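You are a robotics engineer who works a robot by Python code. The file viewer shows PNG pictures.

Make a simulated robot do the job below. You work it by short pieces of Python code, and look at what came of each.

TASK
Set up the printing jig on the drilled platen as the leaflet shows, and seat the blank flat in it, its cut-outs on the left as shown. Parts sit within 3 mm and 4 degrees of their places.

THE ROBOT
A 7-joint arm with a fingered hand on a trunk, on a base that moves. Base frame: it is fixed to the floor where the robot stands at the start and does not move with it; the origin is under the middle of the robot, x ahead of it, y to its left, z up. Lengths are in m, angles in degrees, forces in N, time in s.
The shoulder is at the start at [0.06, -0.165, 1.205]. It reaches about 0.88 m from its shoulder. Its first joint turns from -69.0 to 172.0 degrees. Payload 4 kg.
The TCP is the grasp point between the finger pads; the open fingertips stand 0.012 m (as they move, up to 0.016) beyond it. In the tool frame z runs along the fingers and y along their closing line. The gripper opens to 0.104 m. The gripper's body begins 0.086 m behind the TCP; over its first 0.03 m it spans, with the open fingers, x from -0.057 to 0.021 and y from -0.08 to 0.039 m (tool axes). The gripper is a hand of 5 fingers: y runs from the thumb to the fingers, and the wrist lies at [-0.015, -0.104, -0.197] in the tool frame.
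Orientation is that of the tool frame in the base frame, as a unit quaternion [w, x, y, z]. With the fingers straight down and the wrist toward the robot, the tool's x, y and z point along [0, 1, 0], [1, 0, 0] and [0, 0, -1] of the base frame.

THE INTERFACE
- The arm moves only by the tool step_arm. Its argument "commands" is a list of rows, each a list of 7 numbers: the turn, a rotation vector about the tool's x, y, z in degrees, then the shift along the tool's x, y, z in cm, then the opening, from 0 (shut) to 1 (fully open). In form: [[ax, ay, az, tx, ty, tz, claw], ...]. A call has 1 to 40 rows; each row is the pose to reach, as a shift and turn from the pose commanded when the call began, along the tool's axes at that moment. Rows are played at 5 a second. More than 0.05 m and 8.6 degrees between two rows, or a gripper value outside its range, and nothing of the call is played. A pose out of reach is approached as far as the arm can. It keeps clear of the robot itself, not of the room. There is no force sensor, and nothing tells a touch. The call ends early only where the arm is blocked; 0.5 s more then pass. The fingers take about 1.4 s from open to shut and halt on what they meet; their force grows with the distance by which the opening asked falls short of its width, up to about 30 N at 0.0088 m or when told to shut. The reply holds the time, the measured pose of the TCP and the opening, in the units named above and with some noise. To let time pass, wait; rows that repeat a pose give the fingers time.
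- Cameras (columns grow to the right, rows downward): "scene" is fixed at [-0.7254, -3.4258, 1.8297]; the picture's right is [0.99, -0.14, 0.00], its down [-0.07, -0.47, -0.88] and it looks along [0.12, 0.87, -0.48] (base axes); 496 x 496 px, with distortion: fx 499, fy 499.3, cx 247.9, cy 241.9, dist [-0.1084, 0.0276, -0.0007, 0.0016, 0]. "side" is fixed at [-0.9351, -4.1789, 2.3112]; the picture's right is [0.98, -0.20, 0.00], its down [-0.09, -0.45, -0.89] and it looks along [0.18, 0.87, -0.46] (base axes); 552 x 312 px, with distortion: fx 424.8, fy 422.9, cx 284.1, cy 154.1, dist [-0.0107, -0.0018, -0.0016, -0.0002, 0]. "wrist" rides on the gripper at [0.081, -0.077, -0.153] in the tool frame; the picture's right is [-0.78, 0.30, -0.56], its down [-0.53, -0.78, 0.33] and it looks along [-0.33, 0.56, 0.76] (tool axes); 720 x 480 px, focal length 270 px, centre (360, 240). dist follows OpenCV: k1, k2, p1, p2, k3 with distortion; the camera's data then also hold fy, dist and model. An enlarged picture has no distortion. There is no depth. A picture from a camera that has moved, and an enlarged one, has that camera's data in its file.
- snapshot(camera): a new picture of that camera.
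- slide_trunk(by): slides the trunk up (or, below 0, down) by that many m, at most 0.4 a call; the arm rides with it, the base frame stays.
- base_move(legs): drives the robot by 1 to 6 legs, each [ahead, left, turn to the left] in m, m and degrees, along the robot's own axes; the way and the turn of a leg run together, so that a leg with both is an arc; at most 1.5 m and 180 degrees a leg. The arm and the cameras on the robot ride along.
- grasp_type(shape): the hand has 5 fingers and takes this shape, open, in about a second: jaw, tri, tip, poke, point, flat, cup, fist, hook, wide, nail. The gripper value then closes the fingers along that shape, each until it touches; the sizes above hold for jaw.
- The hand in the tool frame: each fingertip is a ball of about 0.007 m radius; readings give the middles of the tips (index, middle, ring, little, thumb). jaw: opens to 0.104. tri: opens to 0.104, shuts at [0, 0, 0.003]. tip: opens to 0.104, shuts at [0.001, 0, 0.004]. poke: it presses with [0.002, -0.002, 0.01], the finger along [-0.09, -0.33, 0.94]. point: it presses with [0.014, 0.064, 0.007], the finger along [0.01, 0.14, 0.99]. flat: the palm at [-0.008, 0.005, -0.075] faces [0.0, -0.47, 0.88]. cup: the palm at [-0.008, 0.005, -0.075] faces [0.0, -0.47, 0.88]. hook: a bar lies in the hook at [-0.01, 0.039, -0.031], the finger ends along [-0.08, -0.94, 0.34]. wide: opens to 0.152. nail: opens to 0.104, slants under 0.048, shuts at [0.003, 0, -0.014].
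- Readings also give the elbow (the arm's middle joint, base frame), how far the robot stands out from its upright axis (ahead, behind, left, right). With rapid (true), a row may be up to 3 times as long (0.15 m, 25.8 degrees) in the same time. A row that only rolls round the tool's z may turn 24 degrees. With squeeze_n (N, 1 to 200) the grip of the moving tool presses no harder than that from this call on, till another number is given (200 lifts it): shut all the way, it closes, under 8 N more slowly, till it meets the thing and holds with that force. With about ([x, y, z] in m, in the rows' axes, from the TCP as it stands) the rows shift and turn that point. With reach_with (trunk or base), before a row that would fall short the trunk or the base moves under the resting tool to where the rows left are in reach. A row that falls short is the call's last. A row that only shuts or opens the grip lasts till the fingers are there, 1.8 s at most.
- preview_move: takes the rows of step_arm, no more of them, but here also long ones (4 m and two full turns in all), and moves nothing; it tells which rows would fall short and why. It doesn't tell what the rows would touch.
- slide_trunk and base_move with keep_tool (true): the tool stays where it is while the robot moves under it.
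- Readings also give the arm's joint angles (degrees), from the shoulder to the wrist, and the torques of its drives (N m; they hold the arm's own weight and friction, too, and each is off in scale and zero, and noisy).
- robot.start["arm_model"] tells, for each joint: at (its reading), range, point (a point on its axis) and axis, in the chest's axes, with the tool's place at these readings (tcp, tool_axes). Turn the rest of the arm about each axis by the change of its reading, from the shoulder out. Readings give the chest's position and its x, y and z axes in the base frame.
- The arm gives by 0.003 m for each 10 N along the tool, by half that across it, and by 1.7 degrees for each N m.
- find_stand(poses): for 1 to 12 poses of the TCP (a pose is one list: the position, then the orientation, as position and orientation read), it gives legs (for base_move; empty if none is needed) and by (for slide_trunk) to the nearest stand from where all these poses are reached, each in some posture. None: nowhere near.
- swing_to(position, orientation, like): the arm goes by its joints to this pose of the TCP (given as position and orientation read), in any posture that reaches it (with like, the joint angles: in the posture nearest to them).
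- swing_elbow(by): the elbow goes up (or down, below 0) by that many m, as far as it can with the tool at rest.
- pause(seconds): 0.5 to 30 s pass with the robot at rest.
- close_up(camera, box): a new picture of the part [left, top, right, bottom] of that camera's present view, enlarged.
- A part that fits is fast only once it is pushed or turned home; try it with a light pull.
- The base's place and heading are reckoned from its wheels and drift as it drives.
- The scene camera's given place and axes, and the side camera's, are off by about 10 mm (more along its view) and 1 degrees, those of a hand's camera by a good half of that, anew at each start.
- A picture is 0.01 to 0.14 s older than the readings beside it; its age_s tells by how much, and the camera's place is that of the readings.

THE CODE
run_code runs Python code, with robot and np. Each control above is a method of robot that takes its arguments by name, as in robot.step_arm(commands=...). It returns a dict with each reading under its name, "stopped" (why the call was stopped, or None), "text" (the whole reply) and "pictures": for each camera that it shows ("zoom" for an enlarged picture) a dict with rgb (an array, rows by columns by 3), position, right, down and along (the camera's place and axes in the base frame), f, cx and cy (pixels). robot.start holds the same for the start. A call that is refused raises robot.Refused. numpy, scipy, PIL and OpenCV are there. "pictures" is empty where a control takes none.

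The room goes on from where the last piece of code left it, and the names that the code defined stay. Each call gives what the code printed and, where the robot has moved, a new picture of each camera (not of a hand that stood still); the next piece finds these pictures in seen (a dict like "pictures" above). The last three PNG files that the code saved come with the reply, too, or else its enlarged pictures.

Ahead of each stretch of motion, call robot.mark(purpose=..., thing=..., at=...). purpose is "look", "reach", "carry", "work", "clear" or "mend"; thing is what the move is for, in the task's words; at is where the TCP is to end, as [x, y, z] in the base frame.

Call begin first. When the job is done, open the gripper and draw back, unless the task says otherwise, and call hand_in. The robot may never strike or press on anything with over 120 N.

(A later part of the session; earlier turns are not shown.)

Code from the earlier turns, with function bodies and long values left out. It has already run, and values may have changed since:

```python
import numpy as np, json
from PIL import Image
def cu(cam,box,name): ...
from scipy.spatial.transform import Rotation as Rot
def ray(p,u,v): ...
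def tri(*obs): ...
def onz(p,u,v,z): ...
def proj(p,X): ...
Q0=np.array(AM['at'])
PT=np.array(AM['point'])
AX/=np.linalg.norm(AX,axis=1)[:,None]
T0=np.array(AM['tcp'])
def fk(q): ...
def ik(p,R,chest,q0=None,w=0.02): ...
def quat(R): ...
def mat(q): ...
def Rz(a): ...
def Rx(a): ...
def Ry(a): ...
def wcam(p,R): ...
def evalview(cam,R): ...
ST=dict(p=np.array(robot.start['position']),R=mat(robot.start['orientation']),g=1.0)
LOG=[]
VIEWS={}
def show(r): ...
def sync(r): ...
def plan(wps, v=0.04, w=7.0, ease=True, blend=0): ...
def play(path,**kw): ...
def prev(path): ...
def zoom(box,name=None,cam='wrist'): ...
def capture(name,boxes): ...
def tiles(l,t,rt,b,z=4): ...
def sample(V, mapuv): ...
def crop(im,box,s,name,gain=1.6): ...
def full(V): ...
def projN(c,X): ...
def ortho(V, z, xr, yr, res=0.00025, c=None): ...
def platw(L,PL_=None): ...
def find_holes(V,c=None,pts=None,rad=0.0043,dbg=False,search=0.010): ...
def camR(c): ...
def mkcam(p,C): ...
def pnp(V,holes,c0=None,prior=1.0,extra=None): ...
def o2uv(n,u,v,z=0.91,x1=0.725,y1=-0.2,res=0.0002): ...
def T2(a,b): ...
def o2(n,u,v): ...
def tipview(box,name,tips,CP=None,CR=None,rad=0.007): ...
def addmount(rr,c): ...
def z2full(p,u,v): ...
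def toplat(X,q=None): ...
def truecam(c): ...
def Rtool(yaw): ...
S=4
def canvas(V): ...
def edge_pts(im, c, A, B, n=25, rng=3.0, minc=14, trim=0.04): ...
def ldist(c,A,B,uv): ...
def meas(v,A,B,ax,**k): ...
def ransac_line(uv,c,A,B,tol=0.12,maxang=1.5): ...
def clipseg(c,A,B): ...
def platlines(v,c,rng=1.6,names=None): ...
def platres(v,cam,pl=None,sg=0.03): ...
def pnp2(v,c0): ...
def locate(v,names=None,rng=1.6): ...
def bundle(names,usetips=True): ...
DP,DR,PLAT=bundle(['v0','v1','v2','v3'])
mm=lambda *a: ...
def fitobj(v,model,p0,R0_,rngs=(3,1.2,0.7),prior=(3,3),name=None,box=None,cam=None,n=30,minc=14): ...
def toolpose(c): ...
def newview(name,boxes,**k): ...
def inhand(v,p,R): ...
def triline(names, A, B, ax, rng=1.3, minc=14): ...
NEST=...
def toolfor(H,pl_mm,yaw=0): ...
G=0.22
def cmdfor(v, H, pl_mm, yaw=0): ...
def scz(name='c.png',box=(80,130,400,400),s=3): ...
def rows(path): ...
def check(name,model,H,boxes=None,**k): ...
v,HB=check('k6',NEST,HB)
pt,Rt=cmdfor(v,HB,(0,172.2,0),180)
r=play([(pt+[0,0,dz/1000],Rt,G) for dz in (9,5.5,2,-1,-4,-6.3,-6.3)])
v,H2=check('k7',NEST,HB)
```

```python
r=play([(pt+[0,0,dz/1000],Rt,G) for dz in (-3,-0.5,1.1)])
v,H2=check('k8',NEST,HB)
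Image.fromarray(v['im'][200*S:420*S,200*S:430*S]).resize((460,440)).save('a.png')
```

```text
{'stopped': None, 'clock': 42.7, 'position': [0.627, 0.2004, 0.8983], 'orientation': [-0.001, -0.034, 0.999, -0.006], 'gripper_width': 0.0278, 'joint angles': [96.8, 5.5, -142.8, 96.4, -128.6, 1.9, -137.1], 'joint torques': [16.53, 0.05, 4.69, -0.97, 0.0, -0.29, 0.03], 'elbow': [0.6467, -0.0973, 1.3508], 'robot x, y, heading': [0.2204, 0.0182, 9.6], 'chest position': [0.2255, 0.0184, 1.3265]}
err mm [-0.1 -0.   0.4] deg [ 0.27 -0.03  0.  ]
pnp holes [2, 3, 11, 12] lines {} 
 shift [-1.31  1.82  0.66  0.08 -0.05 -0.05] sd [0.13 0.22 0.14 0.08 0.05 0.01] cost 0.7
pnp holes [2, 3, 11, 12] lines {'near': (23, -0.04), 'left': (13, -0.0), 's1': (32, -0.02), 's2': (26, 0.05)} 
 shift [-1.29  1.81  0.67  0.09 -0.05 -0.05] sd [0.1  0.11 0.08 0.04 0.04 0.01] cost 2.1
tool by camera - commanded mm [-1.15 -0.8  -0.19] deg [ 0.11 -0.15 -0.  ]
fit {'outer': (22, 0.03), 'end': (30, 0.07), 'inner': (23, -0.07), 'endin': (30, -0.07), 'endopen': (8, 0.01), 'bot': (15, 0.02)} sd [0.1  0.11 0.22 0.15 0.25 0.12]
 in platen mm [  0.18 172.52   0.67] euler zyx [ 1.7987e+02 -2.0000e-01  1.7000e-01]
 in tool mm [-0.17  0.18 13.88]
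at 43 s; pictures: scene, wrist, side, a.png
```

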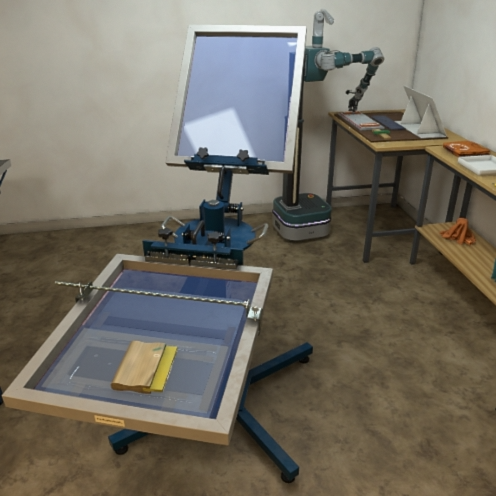

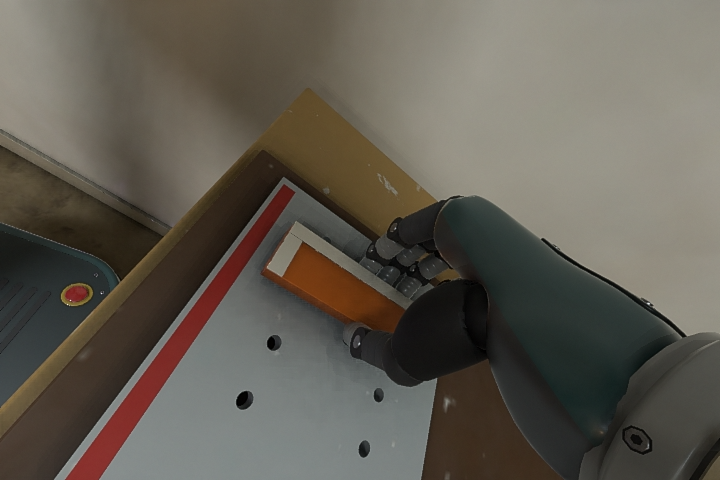

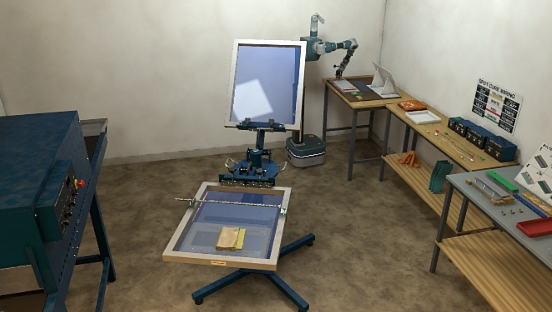

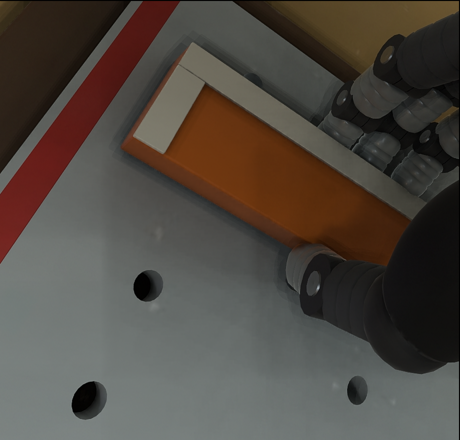

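```python
def jac(q):
    R=np.eye(3);t=np.zeros(3);cols=[];pts=[];axs=[]
    for i in range(7):
        pts.append(R@PT[i]+t);axs.append(R@AX[i])
        Ri=Rot.from_rotvec(AX[i]*np.radians(q[i]-Q0[i])).as_matrix();t=R@(PT[i]-Ri@PT[i])+t;R=R@Ri
    e=R@T0+t;B=Rz(9.6)
    return np.array([np.r_[B@np.cross(a,e-p),B@a] for a,p in zip(axs,pts)])
sg=np.array([.4,.4,.35,.25,.06,.1,.05])
def wrench(r,free):
    J=jac(r['joint angles']);d=np.array(r['joint torques'])-np.mean([f['joint torques'] for f in free],0)
    A=np.vstack([-J/sg[:,None],np.diag([.05,.05,.02,3,3,3])]);x=np.linalg.lstsq(A,np.r_[d/sg,np.zeros(6)],rcond=None)[0]
    return x.round(2),np.sqrt(np.diag(np.linalg.inv(A.T@A))).round(2)
byt={r['clock']:r for r in LOG};print(list(byt))
for t in (20.2,20.8,22.0,22.7,23.3,24.7): print(t,*wrench(byt[t],[byt[20.2],byt[20.8],byt[24.7]]))
for t in (35.3,36.4,37.9,38.7,39.3,40.0,41.6,42.7): print(t,*wrench(byt[t],[byt[35.3],byt[36.4],byt[40.0]]))
# edges of the nest on the assumption that it lies flat on the platen
for nm,sn in [('h3',-1),('h4',-1),('h5',-1),('k3',1),('k7',1)]:
    v=VIEWS[nm];a=(0,.06) if sn<0 else (-.06,0)
    print(nm,'outer',meas(v,(a[0],sn*.1903,.0155),(a[1],sn*.1903,.0155),1,rng=2),'inner',meas(v,(a[0]*.9,sn*.181,.0155),(a[1]*.9,sn*.181,.0155),1,rng=2),'bot',meas(v,(-sn*.015,sn*.1545,.0003),(-sn*.065,sn*.1545,.0003),1,rng=2),'endin',meas(v,(-sn*.058,sn*.156,.0155),(-sn*.058,sn*.18,.0155),0,rng=2))
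```

```text
[5.8, 11.4, 15.3, 17.7, 20.2, 20.8, 22.0, 22.7, 23.3, 24.7, 28.8, 35.3, 36.4, 37.9, 38.7, 39.3, 40.0, 41.6, 42.7]
20.2 [ 0.13  0.61 -1.35 -0.24  0.01 -0.07] [0.71 0.94 0.93 0.23 0.15 0.09]
20.8 [-0.07 -0.4  -0.18  0.11  0.03  0.05] [0.71 0.93 0.93 0.23 0.15 0.09]
22.0 [ 0.07  2.35  2.23 -0.36 -0.07 -0.04] [0.71 0.92 0.94 0.23 0.15 0.09]
22.7 [-1.15  2.15  9.37 -0.35 -0.13 -0.06] [0.71 0.92 0.94 0.23 0.15 0.09]
23.3 [ 0.03  2.82 -2.56 -0.29 -0.1  -0.04] [0.71 0.92 0.94 0.23 0.15 0.09]
24.7 [-0.04 -0.2   1.55  0.13 -0.02  0.02] [0.71 0.92 0.94 0.23 0.15 0.09]
35.3 [ 0.01 -0.66  0.96  0.03 -0.04 -0.03] [0.73 1.   1.18 0.25 0.23 0.16]
36.4 [-0.13 -0.61  0.37  0.01  0.03  0.04] [0.72 1.   1.18 0.25 0.23 0.16]
37.9 [-0.3  -1.95  9.57  0.24  0.01 -0.  ] [0.72 1.   1.18 0.25 0.23 0.16]
38.7 [ 0.91  0.73 -1.95  0.19  0.22  0.08] [0.72 1.   1.18 0.25 0.23 0.16]
39.3 [ 0.33 -1.1   0.27 -0.01  0.03  0.03] [0.72 1.   1.18 0.25 0.23 0.16]
40.0 [ 0.11  1.3  -1.35 -0.03 -0.   -0.01] [0.72 1.   1.18 0.25 0.23 0.16]
41.6 [-2.12 -2.84 14.49  0.24 -0.02 -0.02] [0.72 1.   1.18 0.25 0.23 0.16]
42.7 [-0.52  0.05 -0.18  0.31  0.1   0.04] [0.72 1.   1.18 0.25 0.23 0.16]
h3 outer (np.float64(-190.21), np.float64(0.03), np.float64(-0.04), 25) inner (np.float64(-180.91), np.float64(0.02), np.float64(0.02), 25) bot (np.float64(-154.5), np.float64(0.01), np.float64(0.0), 25) endin (np.float64(58.13), np.float64(0.01), np.float64(-0.05), 25)
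h4 outer (np.float64(-190.18), np.float64(0.03), np.float64(-0.04), 25) inner (np.float64(-180.89), np.float64(0.02), np.float64(0.03), 25) bot (np.float64(-154.48), np.float64(0.0), np.float64(-0.01), 25) endin (np.float64(58.15), np.float64(0.01), np.float64(-0.05), 25)
h5 outer (np.float64(-190.28), np.float64(0.04), np.float64(-0.04), 25) inner (np.float64(-181.02), np.float64(0.02), np.float64(0.02), 25) bot (np.float64(-154.57), np.float64(0.01), np.float64(-0.0), 25) endin (np.float64(58.0), np.float64(0.01), np.float64(-0.08), 25)
k3 outer (np.float64(190.2), np.float64(0.03), np.float64(0.08), 25) inner (np.float64(180.81), np.float64(0.06), np.float64(0.22), 25) bot (np.float64(154.47), np.float64(0.03), np.float64(0.11), 25) endin (np.float64(-58.5), np.float64(0.01), np.float64(-0.01), 25)
k7 outer (np.float64(190.14), np.float64(0.03), np.float64(-0.05), 25) inner (np.float64(180.74), np.float64(0.03), np.float64(0.1), 25) bot (np.float64(154.43), np.float64(0.01), np.float64(0.03), 25) endin (np.float64(-57.85), np.float64(0.01), np.float64(0.05), 25)
at 43 s; pictures: none, as the robot has not moved
```

```python
path=[]
for dz in (-0.6,-1.5,-4,-7.5,-11,-11):
    k=max(0,-dz-0.6);path.append((pt+[0,-0.00008*k,dz/1000],Rx(-0.12*k)@Rt,G))
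r=play(path);print(r['fingertips'],wrench(r,[byt[35.3],byt[36.4],byt[40.0]])[0])
v,H2=check('k9',NEST,HB)
path=[]
for dz in (-6,-2,0.0,1.1):
    k=max(0,-dz-0.6);path.append((pt+[0,-0.00008*k,dz/1000],Rx(-0.12*k)@Rt,G))
r=play(path);print(r['fingertips'],wrench(r,[byt[35.3],byt[36.4],byt[40.0]])[0])
v,H2=check('k10',NEST,HB)
Image.fromarray(v['im'][200*S:420*S,200*S:430*S]).resize((460,440)).save('a.png')
```

```text
{'stopped': None, 'clock': 44.4, 'position': [0.6274, 0.203, 0.8965], 'orientation': [-0.003, -0.034, 0.999, -0.008], 'gripper_width': 0.0286, 'joint angles': [97.0, 3.8, -144.2, 94.8, -127.7, 0.2, -136.3], 'joint torques': [8.14, -0.94, -2.05, -1.4, -0.32, 1.6, -0.38], 'elbow': [0.6464, -0.089, 1.3501], 'robot x, y, heading': [0.2204, 0.0181, 9.5], 'chest position': [0.2221, 0.0157, 1.3269]}
err mm [ 0.3  3.4 10.7] deg [ 1.29  0.2  -0.  ]
[[0.0075, 0.0193, 0.0031], [-0.0108, 0.0199, 0.003], [-0.0274, 0.0195, 0.0001], [-0.0436, 0.0181, -0.0121], [0.0004, -0.025, 0.0029]] [-2.680e+00 -2.260e+00  2.521e+01  1.800e-01  1.000e-02 -1.300e-01]
pnp holes [2, 11, 12] lines {} 
 shift [-1.45  1.53  0.83  0.   -0.02  0.03] sd [0.16 0.47 0.15 0.16 0.06 0.01] cost 0.6
pnp holes [2, 11, 12] lines {'near': (23, -0.04), 'left': (14, -0.0), 's1': (32, -0.02), 's2': (26, 0.05)} 
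 shift [-1.44  1.5   0.83  0.01 -0.01  0.03] sd [0.1  0.12 0.08 0.04 0.04 0.01] cost 1.7
tool by camera - commanded mm [-0.86  2.1  10.17] deg [ 1.26  0.2  -0.05]
fit {'outer': (23, 0.03), 'end': (30, 0.06), 'inner': (23, -0.09), 'endin': (30, -0.06), 'endopen': (8, 0.01), 'bot': (15, 0.01)} sd [0.09 0.1  0.21 0.14 0.24 0.11]
 in platen mm [  0.21 172.7   -0.63] euler zyx [-179.89   -0.4    -0.58]
 in tool mm [ 0.14 -1.67 13.48]
{'stopped': None, 'clock': 45.6, 'position': [0.6275, 0.2015, 0.8961], 'orientation': [-0.001, -0.034, 0.999, -0.007], 'gripper_width': 0.0291, 'joint angles': [96.9, 5.3, -143.1, 96.2, -128.4, 1.5, -137.0], 'joint torques': [16.8, 0.62, 4.54, -1.06, 0.16, -0.37, 0.13], 'elbow': [0.6469, -0.0967, 1.3497], 'robot x, y, heading': [0.2204, 0.0183, 9.6], 'chest position': [0.2261, 0.0193, 1.3258]}
err mm [ 0.4  1.1 -1.8] deg [ 0.16 -0.03  0.  ]
[[0.0051, 0.0212, 0.0038], [-0.0111, 0.021, 0.0031], [-0.0274, 0.0195, 0.0001], [-0.0436, 0.0181, -0.0121], [0.0002, -0.024, 0.003]] [-0.9   1.15 -1.22  0.19 -0.09  0.08]
pnp holes [2, 3, 11, 12] lines {} 
 shift [-2.63  0.38  0.47 -0.07  0.08 -0.01] sd [0.13 0.22 0.15 0.08 0.05 0.01] cost 0.9
pnp holes [2, 3, 11, 12] lines {'near': (23, -0.04), 'left': (13, 0.0), 's1': (32, -0.02), 's2': (26, 0.05)} 
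 shift [-2.63  0.32  0.46 -0.05  0.08 -0.01] sd [0.1  0.11 0.08 0.04 0.04 0.01] cost 1.9
tool by camera - commanded mm [-1.17 -0.22 -0.21] deg [ 0.1  -0.    0.06]
fit {'outer': (23, 0.03), 'end': (30, 0.07), 'inner': (23, -0.08), 'endin': (30, -0.07), 'endopen': (8, 0.01), 'bot': (15, 0.02)} sd [0.1  0.11 0.22 0.15 0.25 0.12]
 in platen mm [  0.2  172.27   1.09] euler zyx [179.7   -0.91  -0.98]
 in tool mm [-0.18 -0.65 13.46]
at 46 s; pictures: scene, wrist, side, a.png
```

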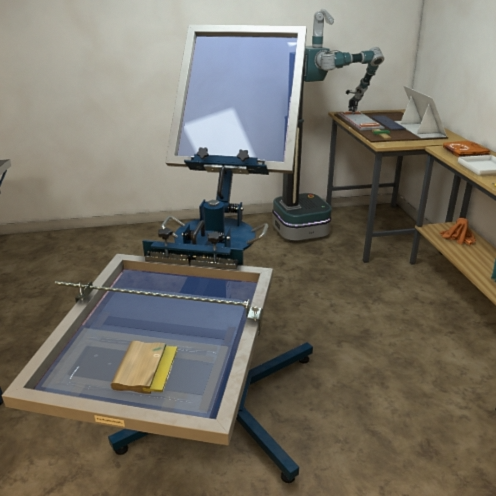

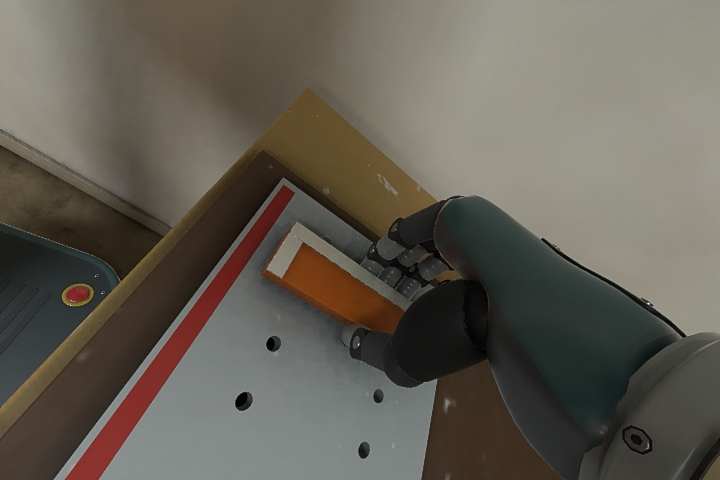

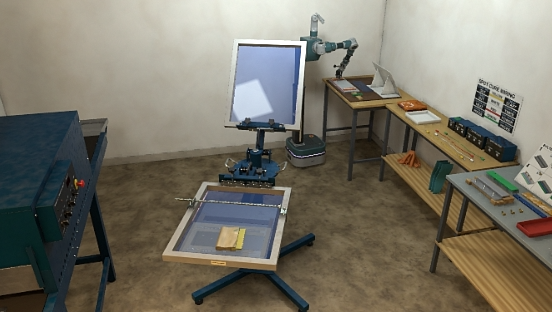

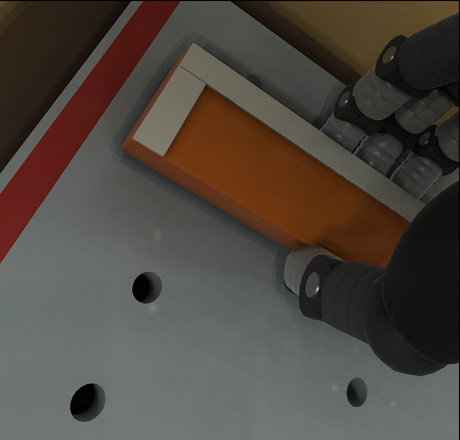

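```python
pt,Rt=cmdfor(v,H2,(0,172.3,-1.6),180)
robot.mark(purpose='carry',thing='second orange nest',at=[float(x) for x in pt])
r=play([(pt,Rt,G)])
v,H2=check('k11',NEST,H2)
robot.mark(purpose='clear',thing='second orange nest',at=[float(x) for x in pt+[0,0,0.04]])
r=play([(pt+[0,0,0.0006],Rt,0.5)])
v=newview('k12',tiles(150,200,430,460,z=4));_=fitobj(v,NEST,platw(mm(0,172.3,0)),Rz(PLAT[3]+180),name='a.png',box=(200,200,430,420))
PG=platw(mm(5,-362,14.3))-np.array([0.0012,-0.001,0])
wps=[(ST['p']+[0,0,0.04],ST['R'],0.5,0.02),(platw(mm(5,50,75)),Rtool(48),0.5),(platw(mm(8,-90,80)),Rtool(0),0.48),(platw(mm(8,-240,75)),Rtool(-50),0.46),(PG+[0,0,0.04],Rtool(-90),0.45),(PG,Rtool(-90),0.45,0.014)]
path=plan(wps,w=7.8,blend=1);print(len(path));prev(path)
```

```text
{'stopped': None, 'clock': 46.0, 'position': [0.6267, 0.2011, 0.896], 'orientation': [0.004, -0.037, 0.999, -0.016], 'gripper_width': 0.0291, 'joint angles': [97.2, 4.3, -143.3, 96.2, -128.2, 2.5, -136.8], 'joint torques': [15.3, 0.83, 4.04, -0.74, 0.09, -0.12, 0.02], 'elbow': [0.6432, -0.0887, 1.3526], 'robot x, y, heading': [0.2204, 0.0182, 9.5], 'chest position': [0.2244, 0.018, 1.3266]}
err mm [-0.   0.4  0.8] deg [0.1  0.31 0.04]
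pnp holes [2, 3, 11, 12] lines {} 
 shift [-1.8   1.68  0.44  0.08  0.03  0.03] sd [0.13 0.22 0.14 0.07 0.05 0.01] cost 0.7
pnp holes [2, 3, 11, 12] lines {'near': (23, -0.04), 'left': (13, 0.0), 's1': (32, -0.01), 's2': (26, 0.05)} 
 shift [-1.79  1.65  0.46  0.09  0.03  0.03] sd [0.1  0.11 0.08 0.04 0.03 0.01] cost 1.9
tool by camera - commanded mm [-0.99 -0.11  1.54] deg [ 0.2   0.34 -0.09]
fit {'outer': (23, 0.03), 'end': (30, 0.07), 'inner': (23, -0.08), 'endin': (30, -0.07), 'endopen': (8, 0.01), 'bot': (15, 0.02)} sd [0.1  0.11 0.22 0.15 0.25 0.11]
 in platen mm [1.700e-01 1.724e+02 1.200e-01] euler zyx [ 1.797e+02 -9.000e-02 -1.100e-01]
 in tool mm [-0.26 -0.69 13.48]
{'stopped': None, 'clock': 47.7, 'position': [0.6267, 0.2007, 0.8965], 'orientation': [0.009, -0.035, 0.999, -0.013], 'gripper_width': 0.0542, 'joint angles': [96.7, 5.2, -142.3, 96.6, -128.9, 3.7, -137.2], 'joint torques': [13.21, 0.0, 4.28, -0.24, -0.04, -0.28, -0.01], 'elbow': [0.6461, -0.0934, 1.3497], 'robot x, y, heading': [0.2204, 0.0182, 9.5], 'chest position': [0.2244, 0.0175, 1.3266]}
err mm [-0.   0.   0.7] deg [ 0.46 -0.25 -0.18]
pnp holes [2, 3, 11, 12] lines {} 
 shift [-2.36  1.6   0.42 -0.02 -0.06  0.09] sd [0.13 0.22 0.14 0.07 0.05 0.01] cost 0.9
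pnp holes [2, 3, 11, 12] lines {'far': (7, 0.03), 'near': (23, -0.04), 'left': (12, -0.0), 's1': (31, -0.01), 's2': (25, 0.05)} 
 shift [-2.28  1.67  0.49 -0.04 -0.03  0.09] sd [0.07 0.11 0.07 0.04 0.03 0.01] cost 2.6
tool by camera - commanded mm [-1.03 -0.6   1.51] deg [ 0.3  -0.17 -0.15]
fit {'outer': (23, 0.03), 'end': (30, 0.07), 'inner': (24, -0.1), 'endin': (30, -0.08), 'endopen': (8, 0.01), 'bot': (21, 0.02)} sd [0.1  0.09 0.2  0.16 0.25 0.11]
 in platen mm [ 1.6000e-01  1.7196e+02 -5.7000e-01] euler zyx [-179.95   -0.19   -0.53]
31
every row is in reach
fingertips at the last pose, as now bent (base frame): [[0.656, -0.37, 0.892], [0.639, -0.366, 0.893], [0.622, -0.367, 0.896], [0.608, -0.37, 0.908], [0.648, -0.299, 0.893]]
at 48 s; pictures: scene, wrist, side, a.png
```

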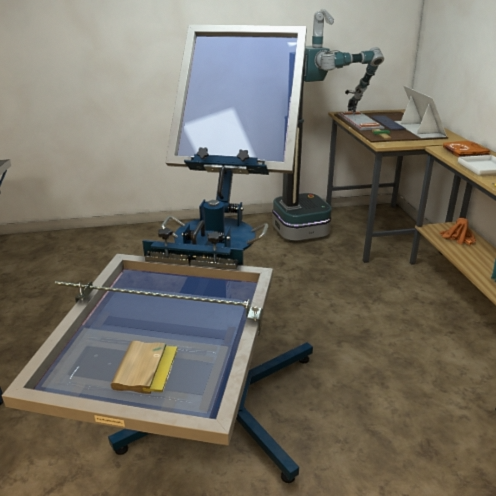

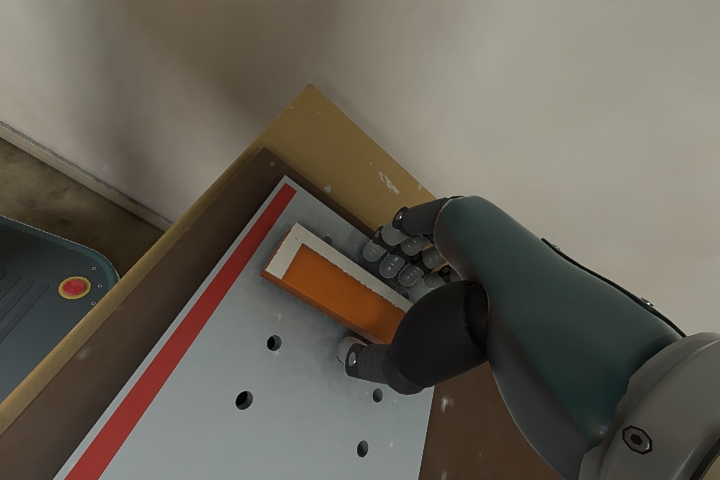

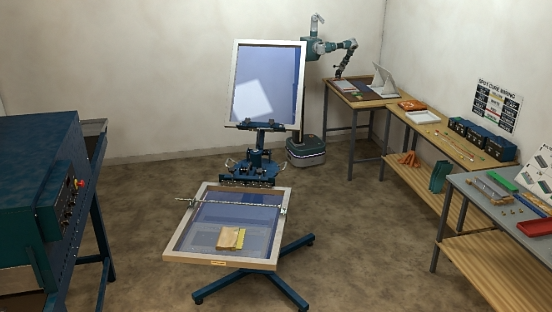

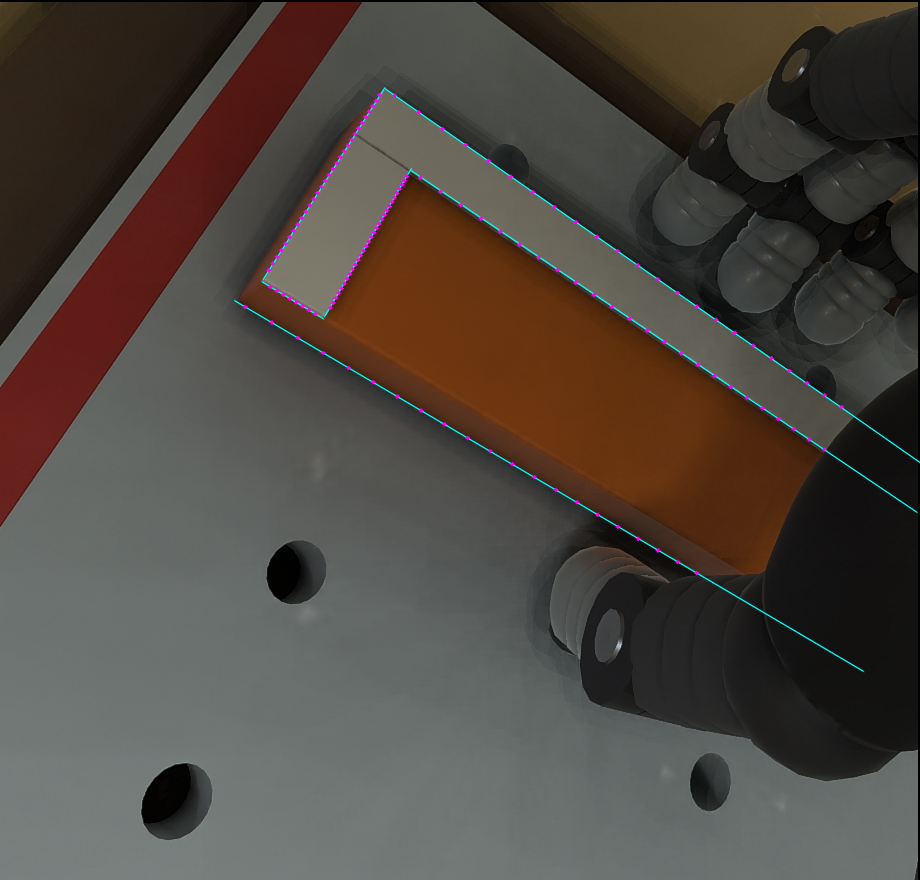

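```python
PG=platw(mm(5,-362,15.8))-np.array([0.0012,-0.001,0])
wps=[(ST['p']+[0,0,0.04],ST['R'],0.5,0.02),(platw(mm(5,50,75)),Rtool(48),0.5),(platw(mm(8,-90,80)),Rtool(0),0.48),(platw(mm(8,-240,75)),Rtool(-50),0.46),(PG+[0,0,0.04],Rtool(-90),0.45),(PG,Rtool(-90),0.45,0.014)]
path=plan(wps,w=7.8,blend=1)
robot.mark(purpose='reach',thing='green support',at=[float(x) for x in PG])
r=play(path);print(r['fingertips']);addmount(r,robot.snapshot(camera='wrist')['pictures']['wrist'])
```

```text
{'stopped': None, 'clock': 54.3, 'position': [0.6494, -0.3316, 0.8985], 'orientation': [-0.002, 1.0, 0.016, 0.001], 'gripper_width': 0.0474, 'joint angles': [65.1, 74.0, -104.7, 111.5, -134.6, 88.9, -30.3], 'joint torques': [6.84, 3.98, 4.71, 1.52, -0.33, 0.22, -0.02], 'elbow': [0.4617, -0.4326, 1.2734], 'robot x, y, heading': [0.2204, 0.0182, 9.5], 'chest position': [0.2246, 0.0136, 1.3263]}
err mm [ 0.8  1.8 -0.5] deg [ 0.23 -0.11 -0.19]
[[0.006, 0.0302, 0.0037], [-0.0112, 0.0309, 0.0041], [-0.0266, 0.0312, -0.0002], [-0.043, 0.0344, -0.0112], [-0.0001, -0.0321, 0.0028]]
at 54 s; pictures: scene, wrist, side
```

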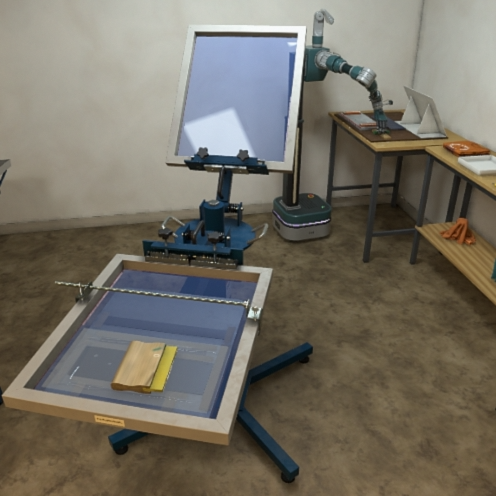

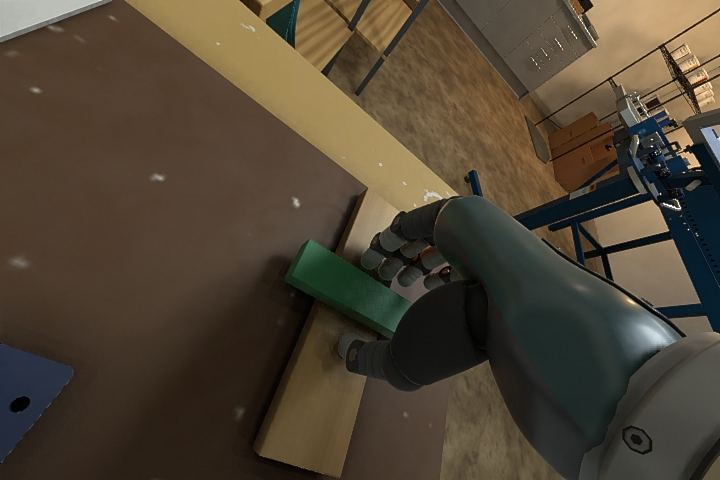

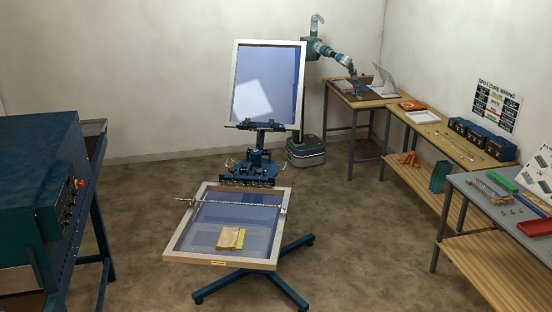

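```python
V=capture('g3',tiles(265,225,430,350,z=5));v=VIEWS['g3'];v['im']=canvas(V);v['cam']=truecam(full(V));v['tool']=toolpose(v['cam'])
print((toplat(v['tool'][0])*1000).round(1))
for nm in ('v1','v3','g1'):
    w=VIEWS[nm]
    print(nm,'right',meas(w,(-.04,-.3757,.0158),(.05,-.3757,.0158),1,rng=1.5),'top',meas(w,(.0,-.3483,.0158),(.05,-.3483,.0158),1,rng=1.2),'bot',meas(w,(.033,-.3483,.0023),(.056,-.3483,.0023),1,rng=1.5,minc=8),'bot2',meas(w,(-.018,-.3483,.0023),(.028,-.3483,.0023),1,rng=1.5,minc=8),
      'end',meas(w,(.0585,-.374,.0158),(.0585,-.35,.0158),0,rng=1),'near',meas(w,(-.0485,-.374,.0158),(-.0485,-.35,.0158),0,rng=1))
Image.fromarray(np.clip(v['im'][225*S:350*S,265*S:430*S]*1.8,0,255).astype(np.uint8)).resize((1320,1000),Image.LANCZOS).save('a.png')
```

```text
[   4.4 -360.8   16.2]
v1 right (np.float64(-375.7), np.float64(0.11), np.float64(0.0), 25) top (np.float64(-348.28), np.float64(0.1), np.float64(0.09), 25) bot (np.float64(-348.0), np.float64(0.07), np.float64(-0.32), 23) bot2 (np.float64(-344.53), np.float64(1.02), np.float64(0.04), 25) end (np.float64(58.47), np.float64(0.07), np.float64(-0.42), 25) near (np.float64(-48.82), np.float64(0.06), np.float64(-0.42), 25)
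v3 right (np.float64(-375.55), np.float64(0.34), np.float64(-0.39), 20) top (np.float64(-348.48), np.float64(0.02), np.float64(0.07), 25) bot (np.float64(-347.89), np.float64(0.01), np.float64(-0.0), 20) bot2 (np.float64(-347.89), np.float64(0.32), np.float64(0.21), 25) end (np.float64(58.34), np.float64(0.03), np.float64(-0.2), 25) near (np.float64(-47.89), np.float64(0.56), np.float64(3.46), 17)
g1 right (np.float64(-375.7), np.float64(0.49), np.float64(-1.27), 7) top (np.float64(-348.55), np.float64(0.41), np.float64(-0.96), 24) bot (np.float64(-348.0), np.float64(0.01), np.float64(-0.07), 24) bot2 (np.float64(-348.0), np.float64(0.51), np.float64(-1.18), 10) end None near (np.float64(-47.94), np.float64(0.66), np.float64(-32.65), 5)
at 54 s; pictures: a.png
```

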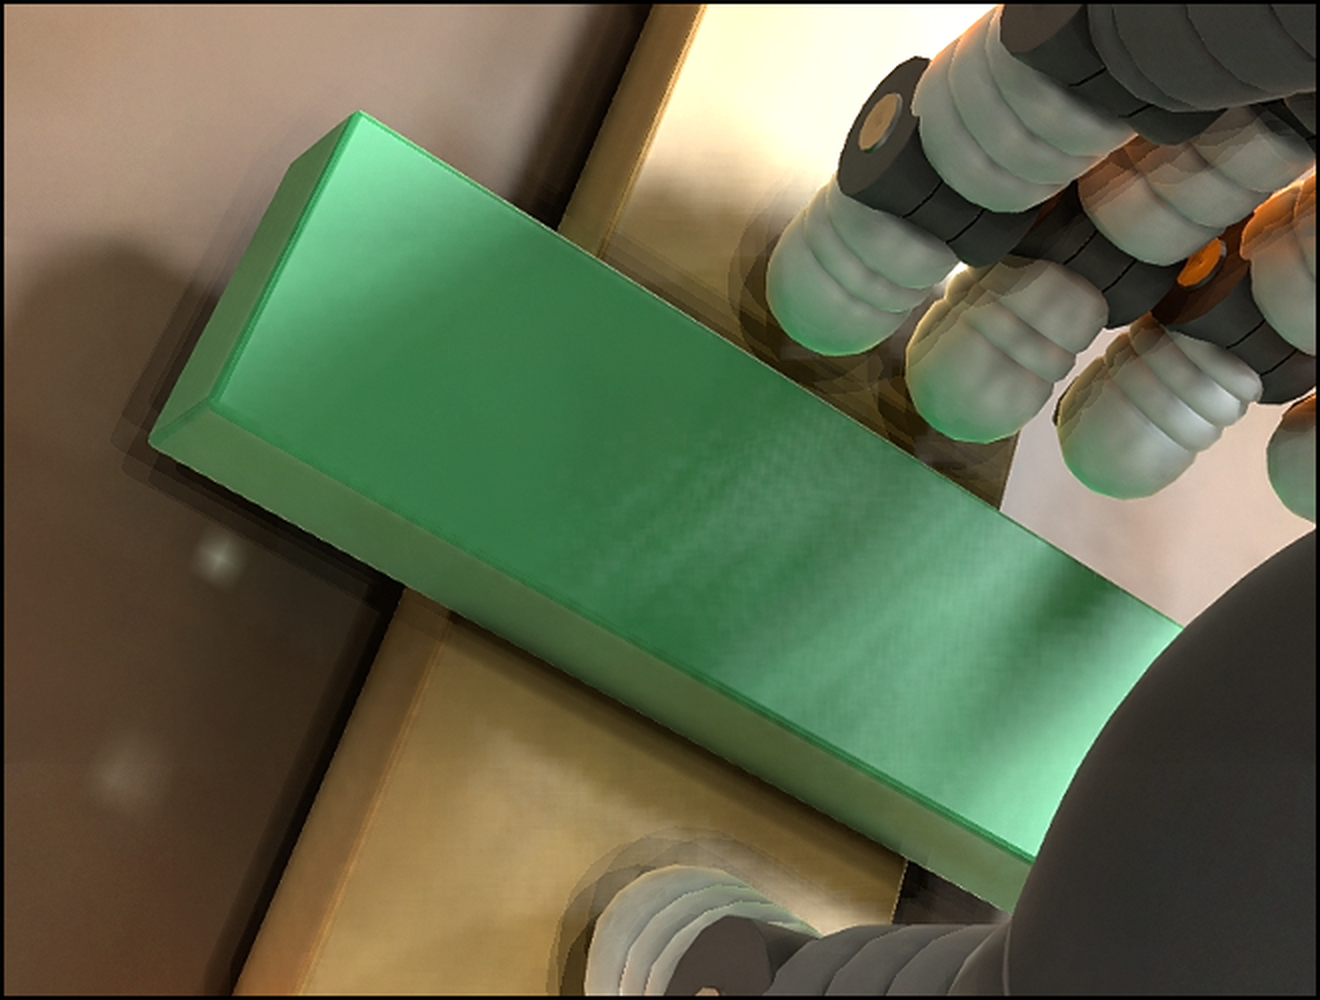

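```python
GREEN={'right':(mm(-53,-13.85,13.75),mm(53,-13.85,13.75)),'end':(mm(53.5,-13.3,13.9),mm(53.5,13.3,13.9)),'top':(mm(-53,13.4,13.9),mm(53,13.4,13.9)),'bot':(mm(-53,13.85,0.3),mm(53,13.85,0.3)),
 'endbot':(mm(53.9,-13.3,0.4),mm(53.9,13.3,0.4)),'vert':(mm(53.8,-13.8,0.6),mm(53.8,-13.8,13.4))}
p,R=fitobj(v,GREEN,platw(mm(5,-362,2)),Rz(PLAT[3]),name='a.png',box=(265,225,430,350),minc=8);HG=inhand(v,p,R)
GG=0.15
r=play([(ST['p'],ST['R'],GG)]);print(r['fingertips'])
V=capture('g4',tiles(265,225,430,350,z=5));v=VIEWS['g4'];v['im']=canvas(V);v['cam']=truecam(full(V));v['tool']=toolpose(v['cam']);tp,tR=v['tool']
p,R=fitobj(v,GREEN,tp+tR@(HG[0]*[1,0,1]),Rz(-3)@tR@HG[1],rngs=(5,2,0.8),name='b.png',box=(265,225,430,350),minc=8);HG=inhand(v,p,R)
```

```text
fit {'right': (26, 0.0), 'end': (30, -0.01), 'top': (23, -0.01), 'bot': (26, 0.0), 'endbot': (30, -0.01)} sd [0.07 0.12 0.23 0.17 0.18 0.08]
 in platen mm [   4.8  -362.86    3.1 ] euler zyx [ 0.39 -0.74 -3.13]
 in tool mm [ 0.46  2.13 13.06]
{'stopped': None, 'clock': 55.6, 'position': [0.6494, -0.3318, 0.898], 'orientation': [-0.001, 1.0, 0.016, 0.001], 'gripper_width': 0.0196, 'joint angles': [65.2, 73.9, -104.7, 111.5, -134.7, 88.9, -30.3], 'joint torques': [6.63, 4.7, 3.81, 1.99, -0.03, 0.27, -0.05], 'elbow': [0.4617, -0.4326, 1.2734], 'robot x, y, heading': [0.2204, 0.0182, 9.6], 'chest position': [0.2246, 0.0139, 1.3263]}
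err mm [ 0.8  1.6 -1. ] deg [ 0.12 -0.11 -0.19]
[[0.005, 0.0187, 0.005], [-0.0105, 0.0171, 0.0039], [-0.0282, 0.0161, 0.0004], [-0.0428, 0.0133, -0.0113], [0.0008, -0.019, 0.0031]]
fit {'right': (15, 0.02), 'top': (13, 0.01), 'bot': (14, -0.0), 'endbot': (25, -0.0)} sd [0.09 0.18 0.32 0.19 0.48 0.25]
 in platen mm [   4.06 -359.69   -1.11] euler zyx [-4.75 -2.69 -2.36]
 in tool mm [-2.26  0.78 15.39]
at 56 s; pictures: scene, wrist, side, a.png, b.png
```

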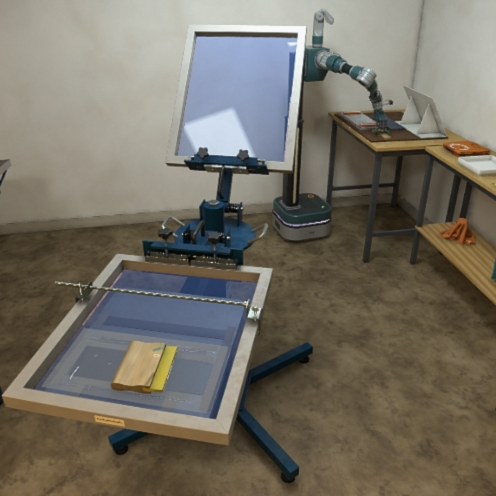

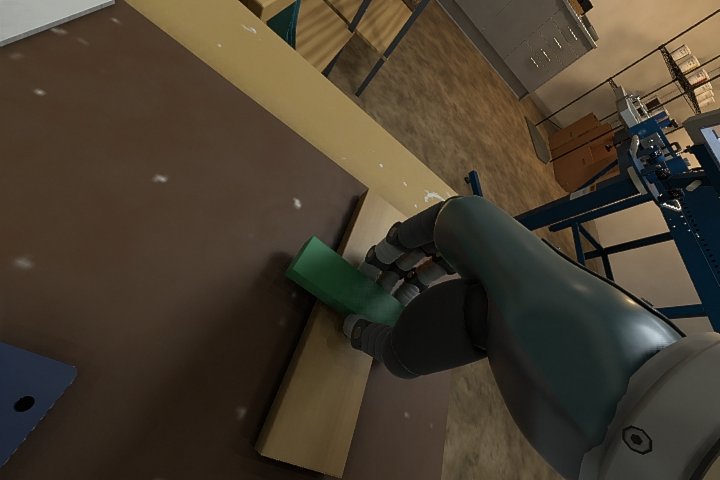

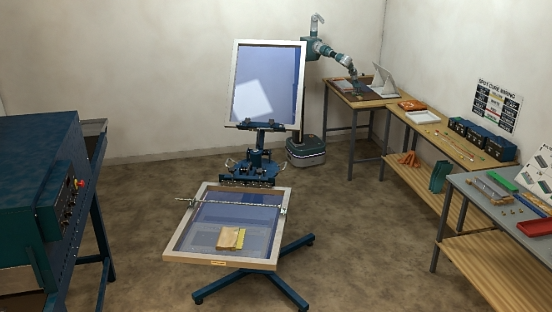

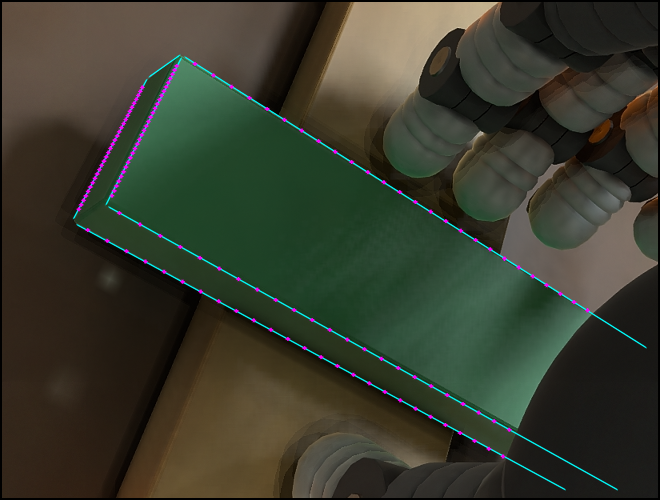

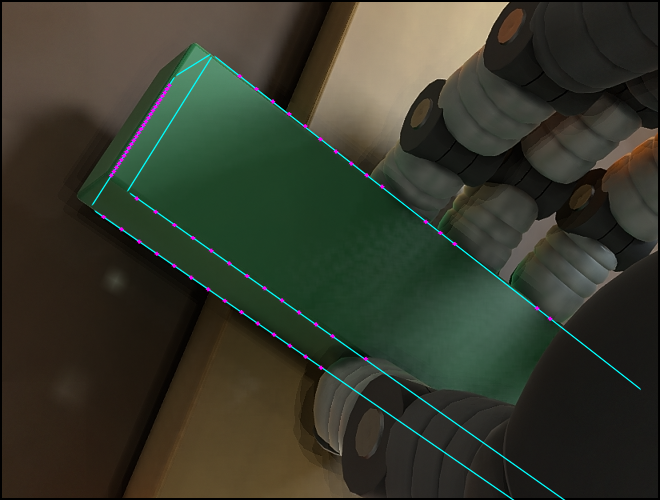

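```python
GREEN={'right':(mm(-53,-13.8,13.7),mm(53,-13.8,13.7)),'end':(mm(53.45,-13.3,14),mm(53.45,13.3,14)),'top':(mm(-53,14.0,13.4),mm(53,14.0,13.4)),'bot':(mm(-53,13.9,0.4),mm(53,13.9,0.4)),
 'endbot':(mm(53.9,-13.3,0.4),mm(53.9,13.3,0.4))}
w=VIEWS['g3'];p,R=fitobj(w,GREEN,platw(mm(5,-362,2)),Rz(PLAT[3]),minc=8);HG0=inhand(w,p,R)
p,R=fitobj(v,GREEN,tp+tR@(HG0[0]*[1,0.3,1]),Rz(-5)@tR@HG0[1],rngs=(2.5,1.2,0.7),name='b.png',box=(265,225,430,350),minc=8);HG=inhand(v,p,R)
```

```text
fit {'right': (26, -0.0), 'end': (30, -0.01), 'top': (23, 0.01), 'bot': (25, -0.01), 'endbot': (30, 0.01)} sd [0.06 0.11 0.22 0.17 0.15 0.08]
 in platen mm [   4.7  -362.63    3.06] euler zyx [ 0.2  -0.37 -0.03]
 in tool mm [ 0.37  1.9  13.1 ]
fit {'right': (16, -0.03), 'end': (30, -0.0), 'top': (14, 0.0), 'bot': (14, -0.0), 'endbot': (30, 0.01)} sd [0.07 0.16 0.32 0.22 0.16 0.1 ]
 in platen mm [   6.91 -358.95    0.54] euler zyx [-5.68 -0.7   0.84]
 in tool mm [ 0.58  0.03 13.74]
at 56 s; pictures: b.png
```

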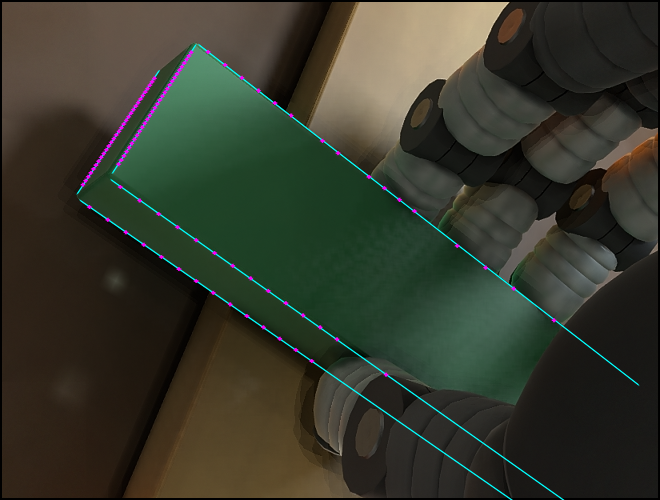

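```python
pt,Rt=toolfor(HG,(0,0,13.5));pt=pt-np.array([0.001,0.001,0]);pe,_=toolfor(HG,(0,0,0))
robot.mark(purpose='carry',thing='green support',at=[float(x) for x in pe])
wps=[(ST['p']+[0,0,0.048],ST['R'],GG,0.02),(pt+[0,0,0.036],Rt,GG),(pt,Rt,GG,0.013)]
path=plan(wps,blend=1);print([ (toplat(a[0])*1000).round() for a in path])
r=play(path);print(r['fingertips']);addmount(r,robot.snapshot(camera='wrist')['pictures']['wrist'])
v,HG=check('m1',GREEN,HG,boxes=tiles(130,150,440,470,z=4),rngs=(2.5,1.2,0.7),minc=8,name=None) if False else (None,HG)
v=newview('m1',tiles(130,150,440,470,z=4));tp,tR=v['tool']
p,R=fitobj(v,GREEN,tp+tR@HG[0],tR@HG[1],rngs=(2.2,1.2,0.7),name='a.png',box=(200,160,450,420),minc=8);HG=inhand(v,p,R)
scz(box=(0,100,320,370))
```

```text
[array([   4., -361.,   24.]), array([   4., -361.,   37.]), array([   4., -356.,   53.]), array([   3., -337.,   62.]), array([   3., -304.,   64.]), array([   2., -267.,   64.]), array([   2., -229.,   64.]), array([   1., -192.,   64.]), array([   1., -155.,   63.]), array([   0., -118.,   63.]), array([ -0., -80.,  63.]), array([ -1., -43.,  63.]), array([ -1., -14.,  61.]), array([-1., -2., 52.]), array([-1., -1., 41.]), array([-1., -1., 33.]), array([-1., -1., 27.])]
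{'stopped': None, 'clock': 59.7, 'position': [0.6307, 0.0253, 0.9089], 'orientation': [0.003, 0.998, 0.064, -0.007], 'gripper_width': 0.0201, 'joint angles': [82.2, 14.4, -119.9, 101.4, -101.6, 98.1, 4.5], 'joint torques': [15.0, 0.0, 5.24, 1.6, 0.06, 0.71, 0.01], 'elbow': [0.6471, -0.1426, 1.2665], 'robot x, y, heading': [0.2204, 0.0182, 9.5], 'chest position': [0.2259, 0.019, 1.3223]}
err mm [ 0.1 -1.  -1.5] deg [ 0.31  0.2  -0.29]
[[0.0062, 0.018, 0.0042], [-0.0105, 0.0171, 0.0039], [-0.0267, 0.0159, -0.0002], [-0.0428, 0.0133, -0.0113], [-0.0003, -0.0207, 0.0028]]
pnp holes [3, 5, 6] lines {} 
 shift [-0.14  0.8   0.48 -0.    0.01  0.1 ] sd [0.83 0.31 0.33 0.09 0.27 0.02] cost 0.2
pnp holes [3, 5, 6] lines {'far': (20, 0.07), 'near': (8, 0.04), 'right': (7, 0.02), 's1': (9, 0.06), 's2': (8, -0.1)} 
 shift [-0.22  0.89  0.4  -0.03 -0.    0.11] sd [0.07 0.07 0.08 0.02 0.02 0.01] cost 5.1
tool by camera - commanded mm [ 0.28 -0.55 -1.28] deg [ 0.26  0.19 -0.22]
fit {'right': (24, -0.0), 'end': (30, -0.02), 'top': (14, 0.01), 'bot': (13, -0.01), 'endbot': (30, 0.03)} sd [0.06 0.14 0.25 0.17 0.15 0.09]
 in platen mm [-0.97 -0.52 12.27] euler zyx [ 1.97 -0.02  0.26]
 in tool mm [ 0.52 -0.92 13.68]
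at 60 s; pictures: scene, wrist, side, a.png, c.png
```

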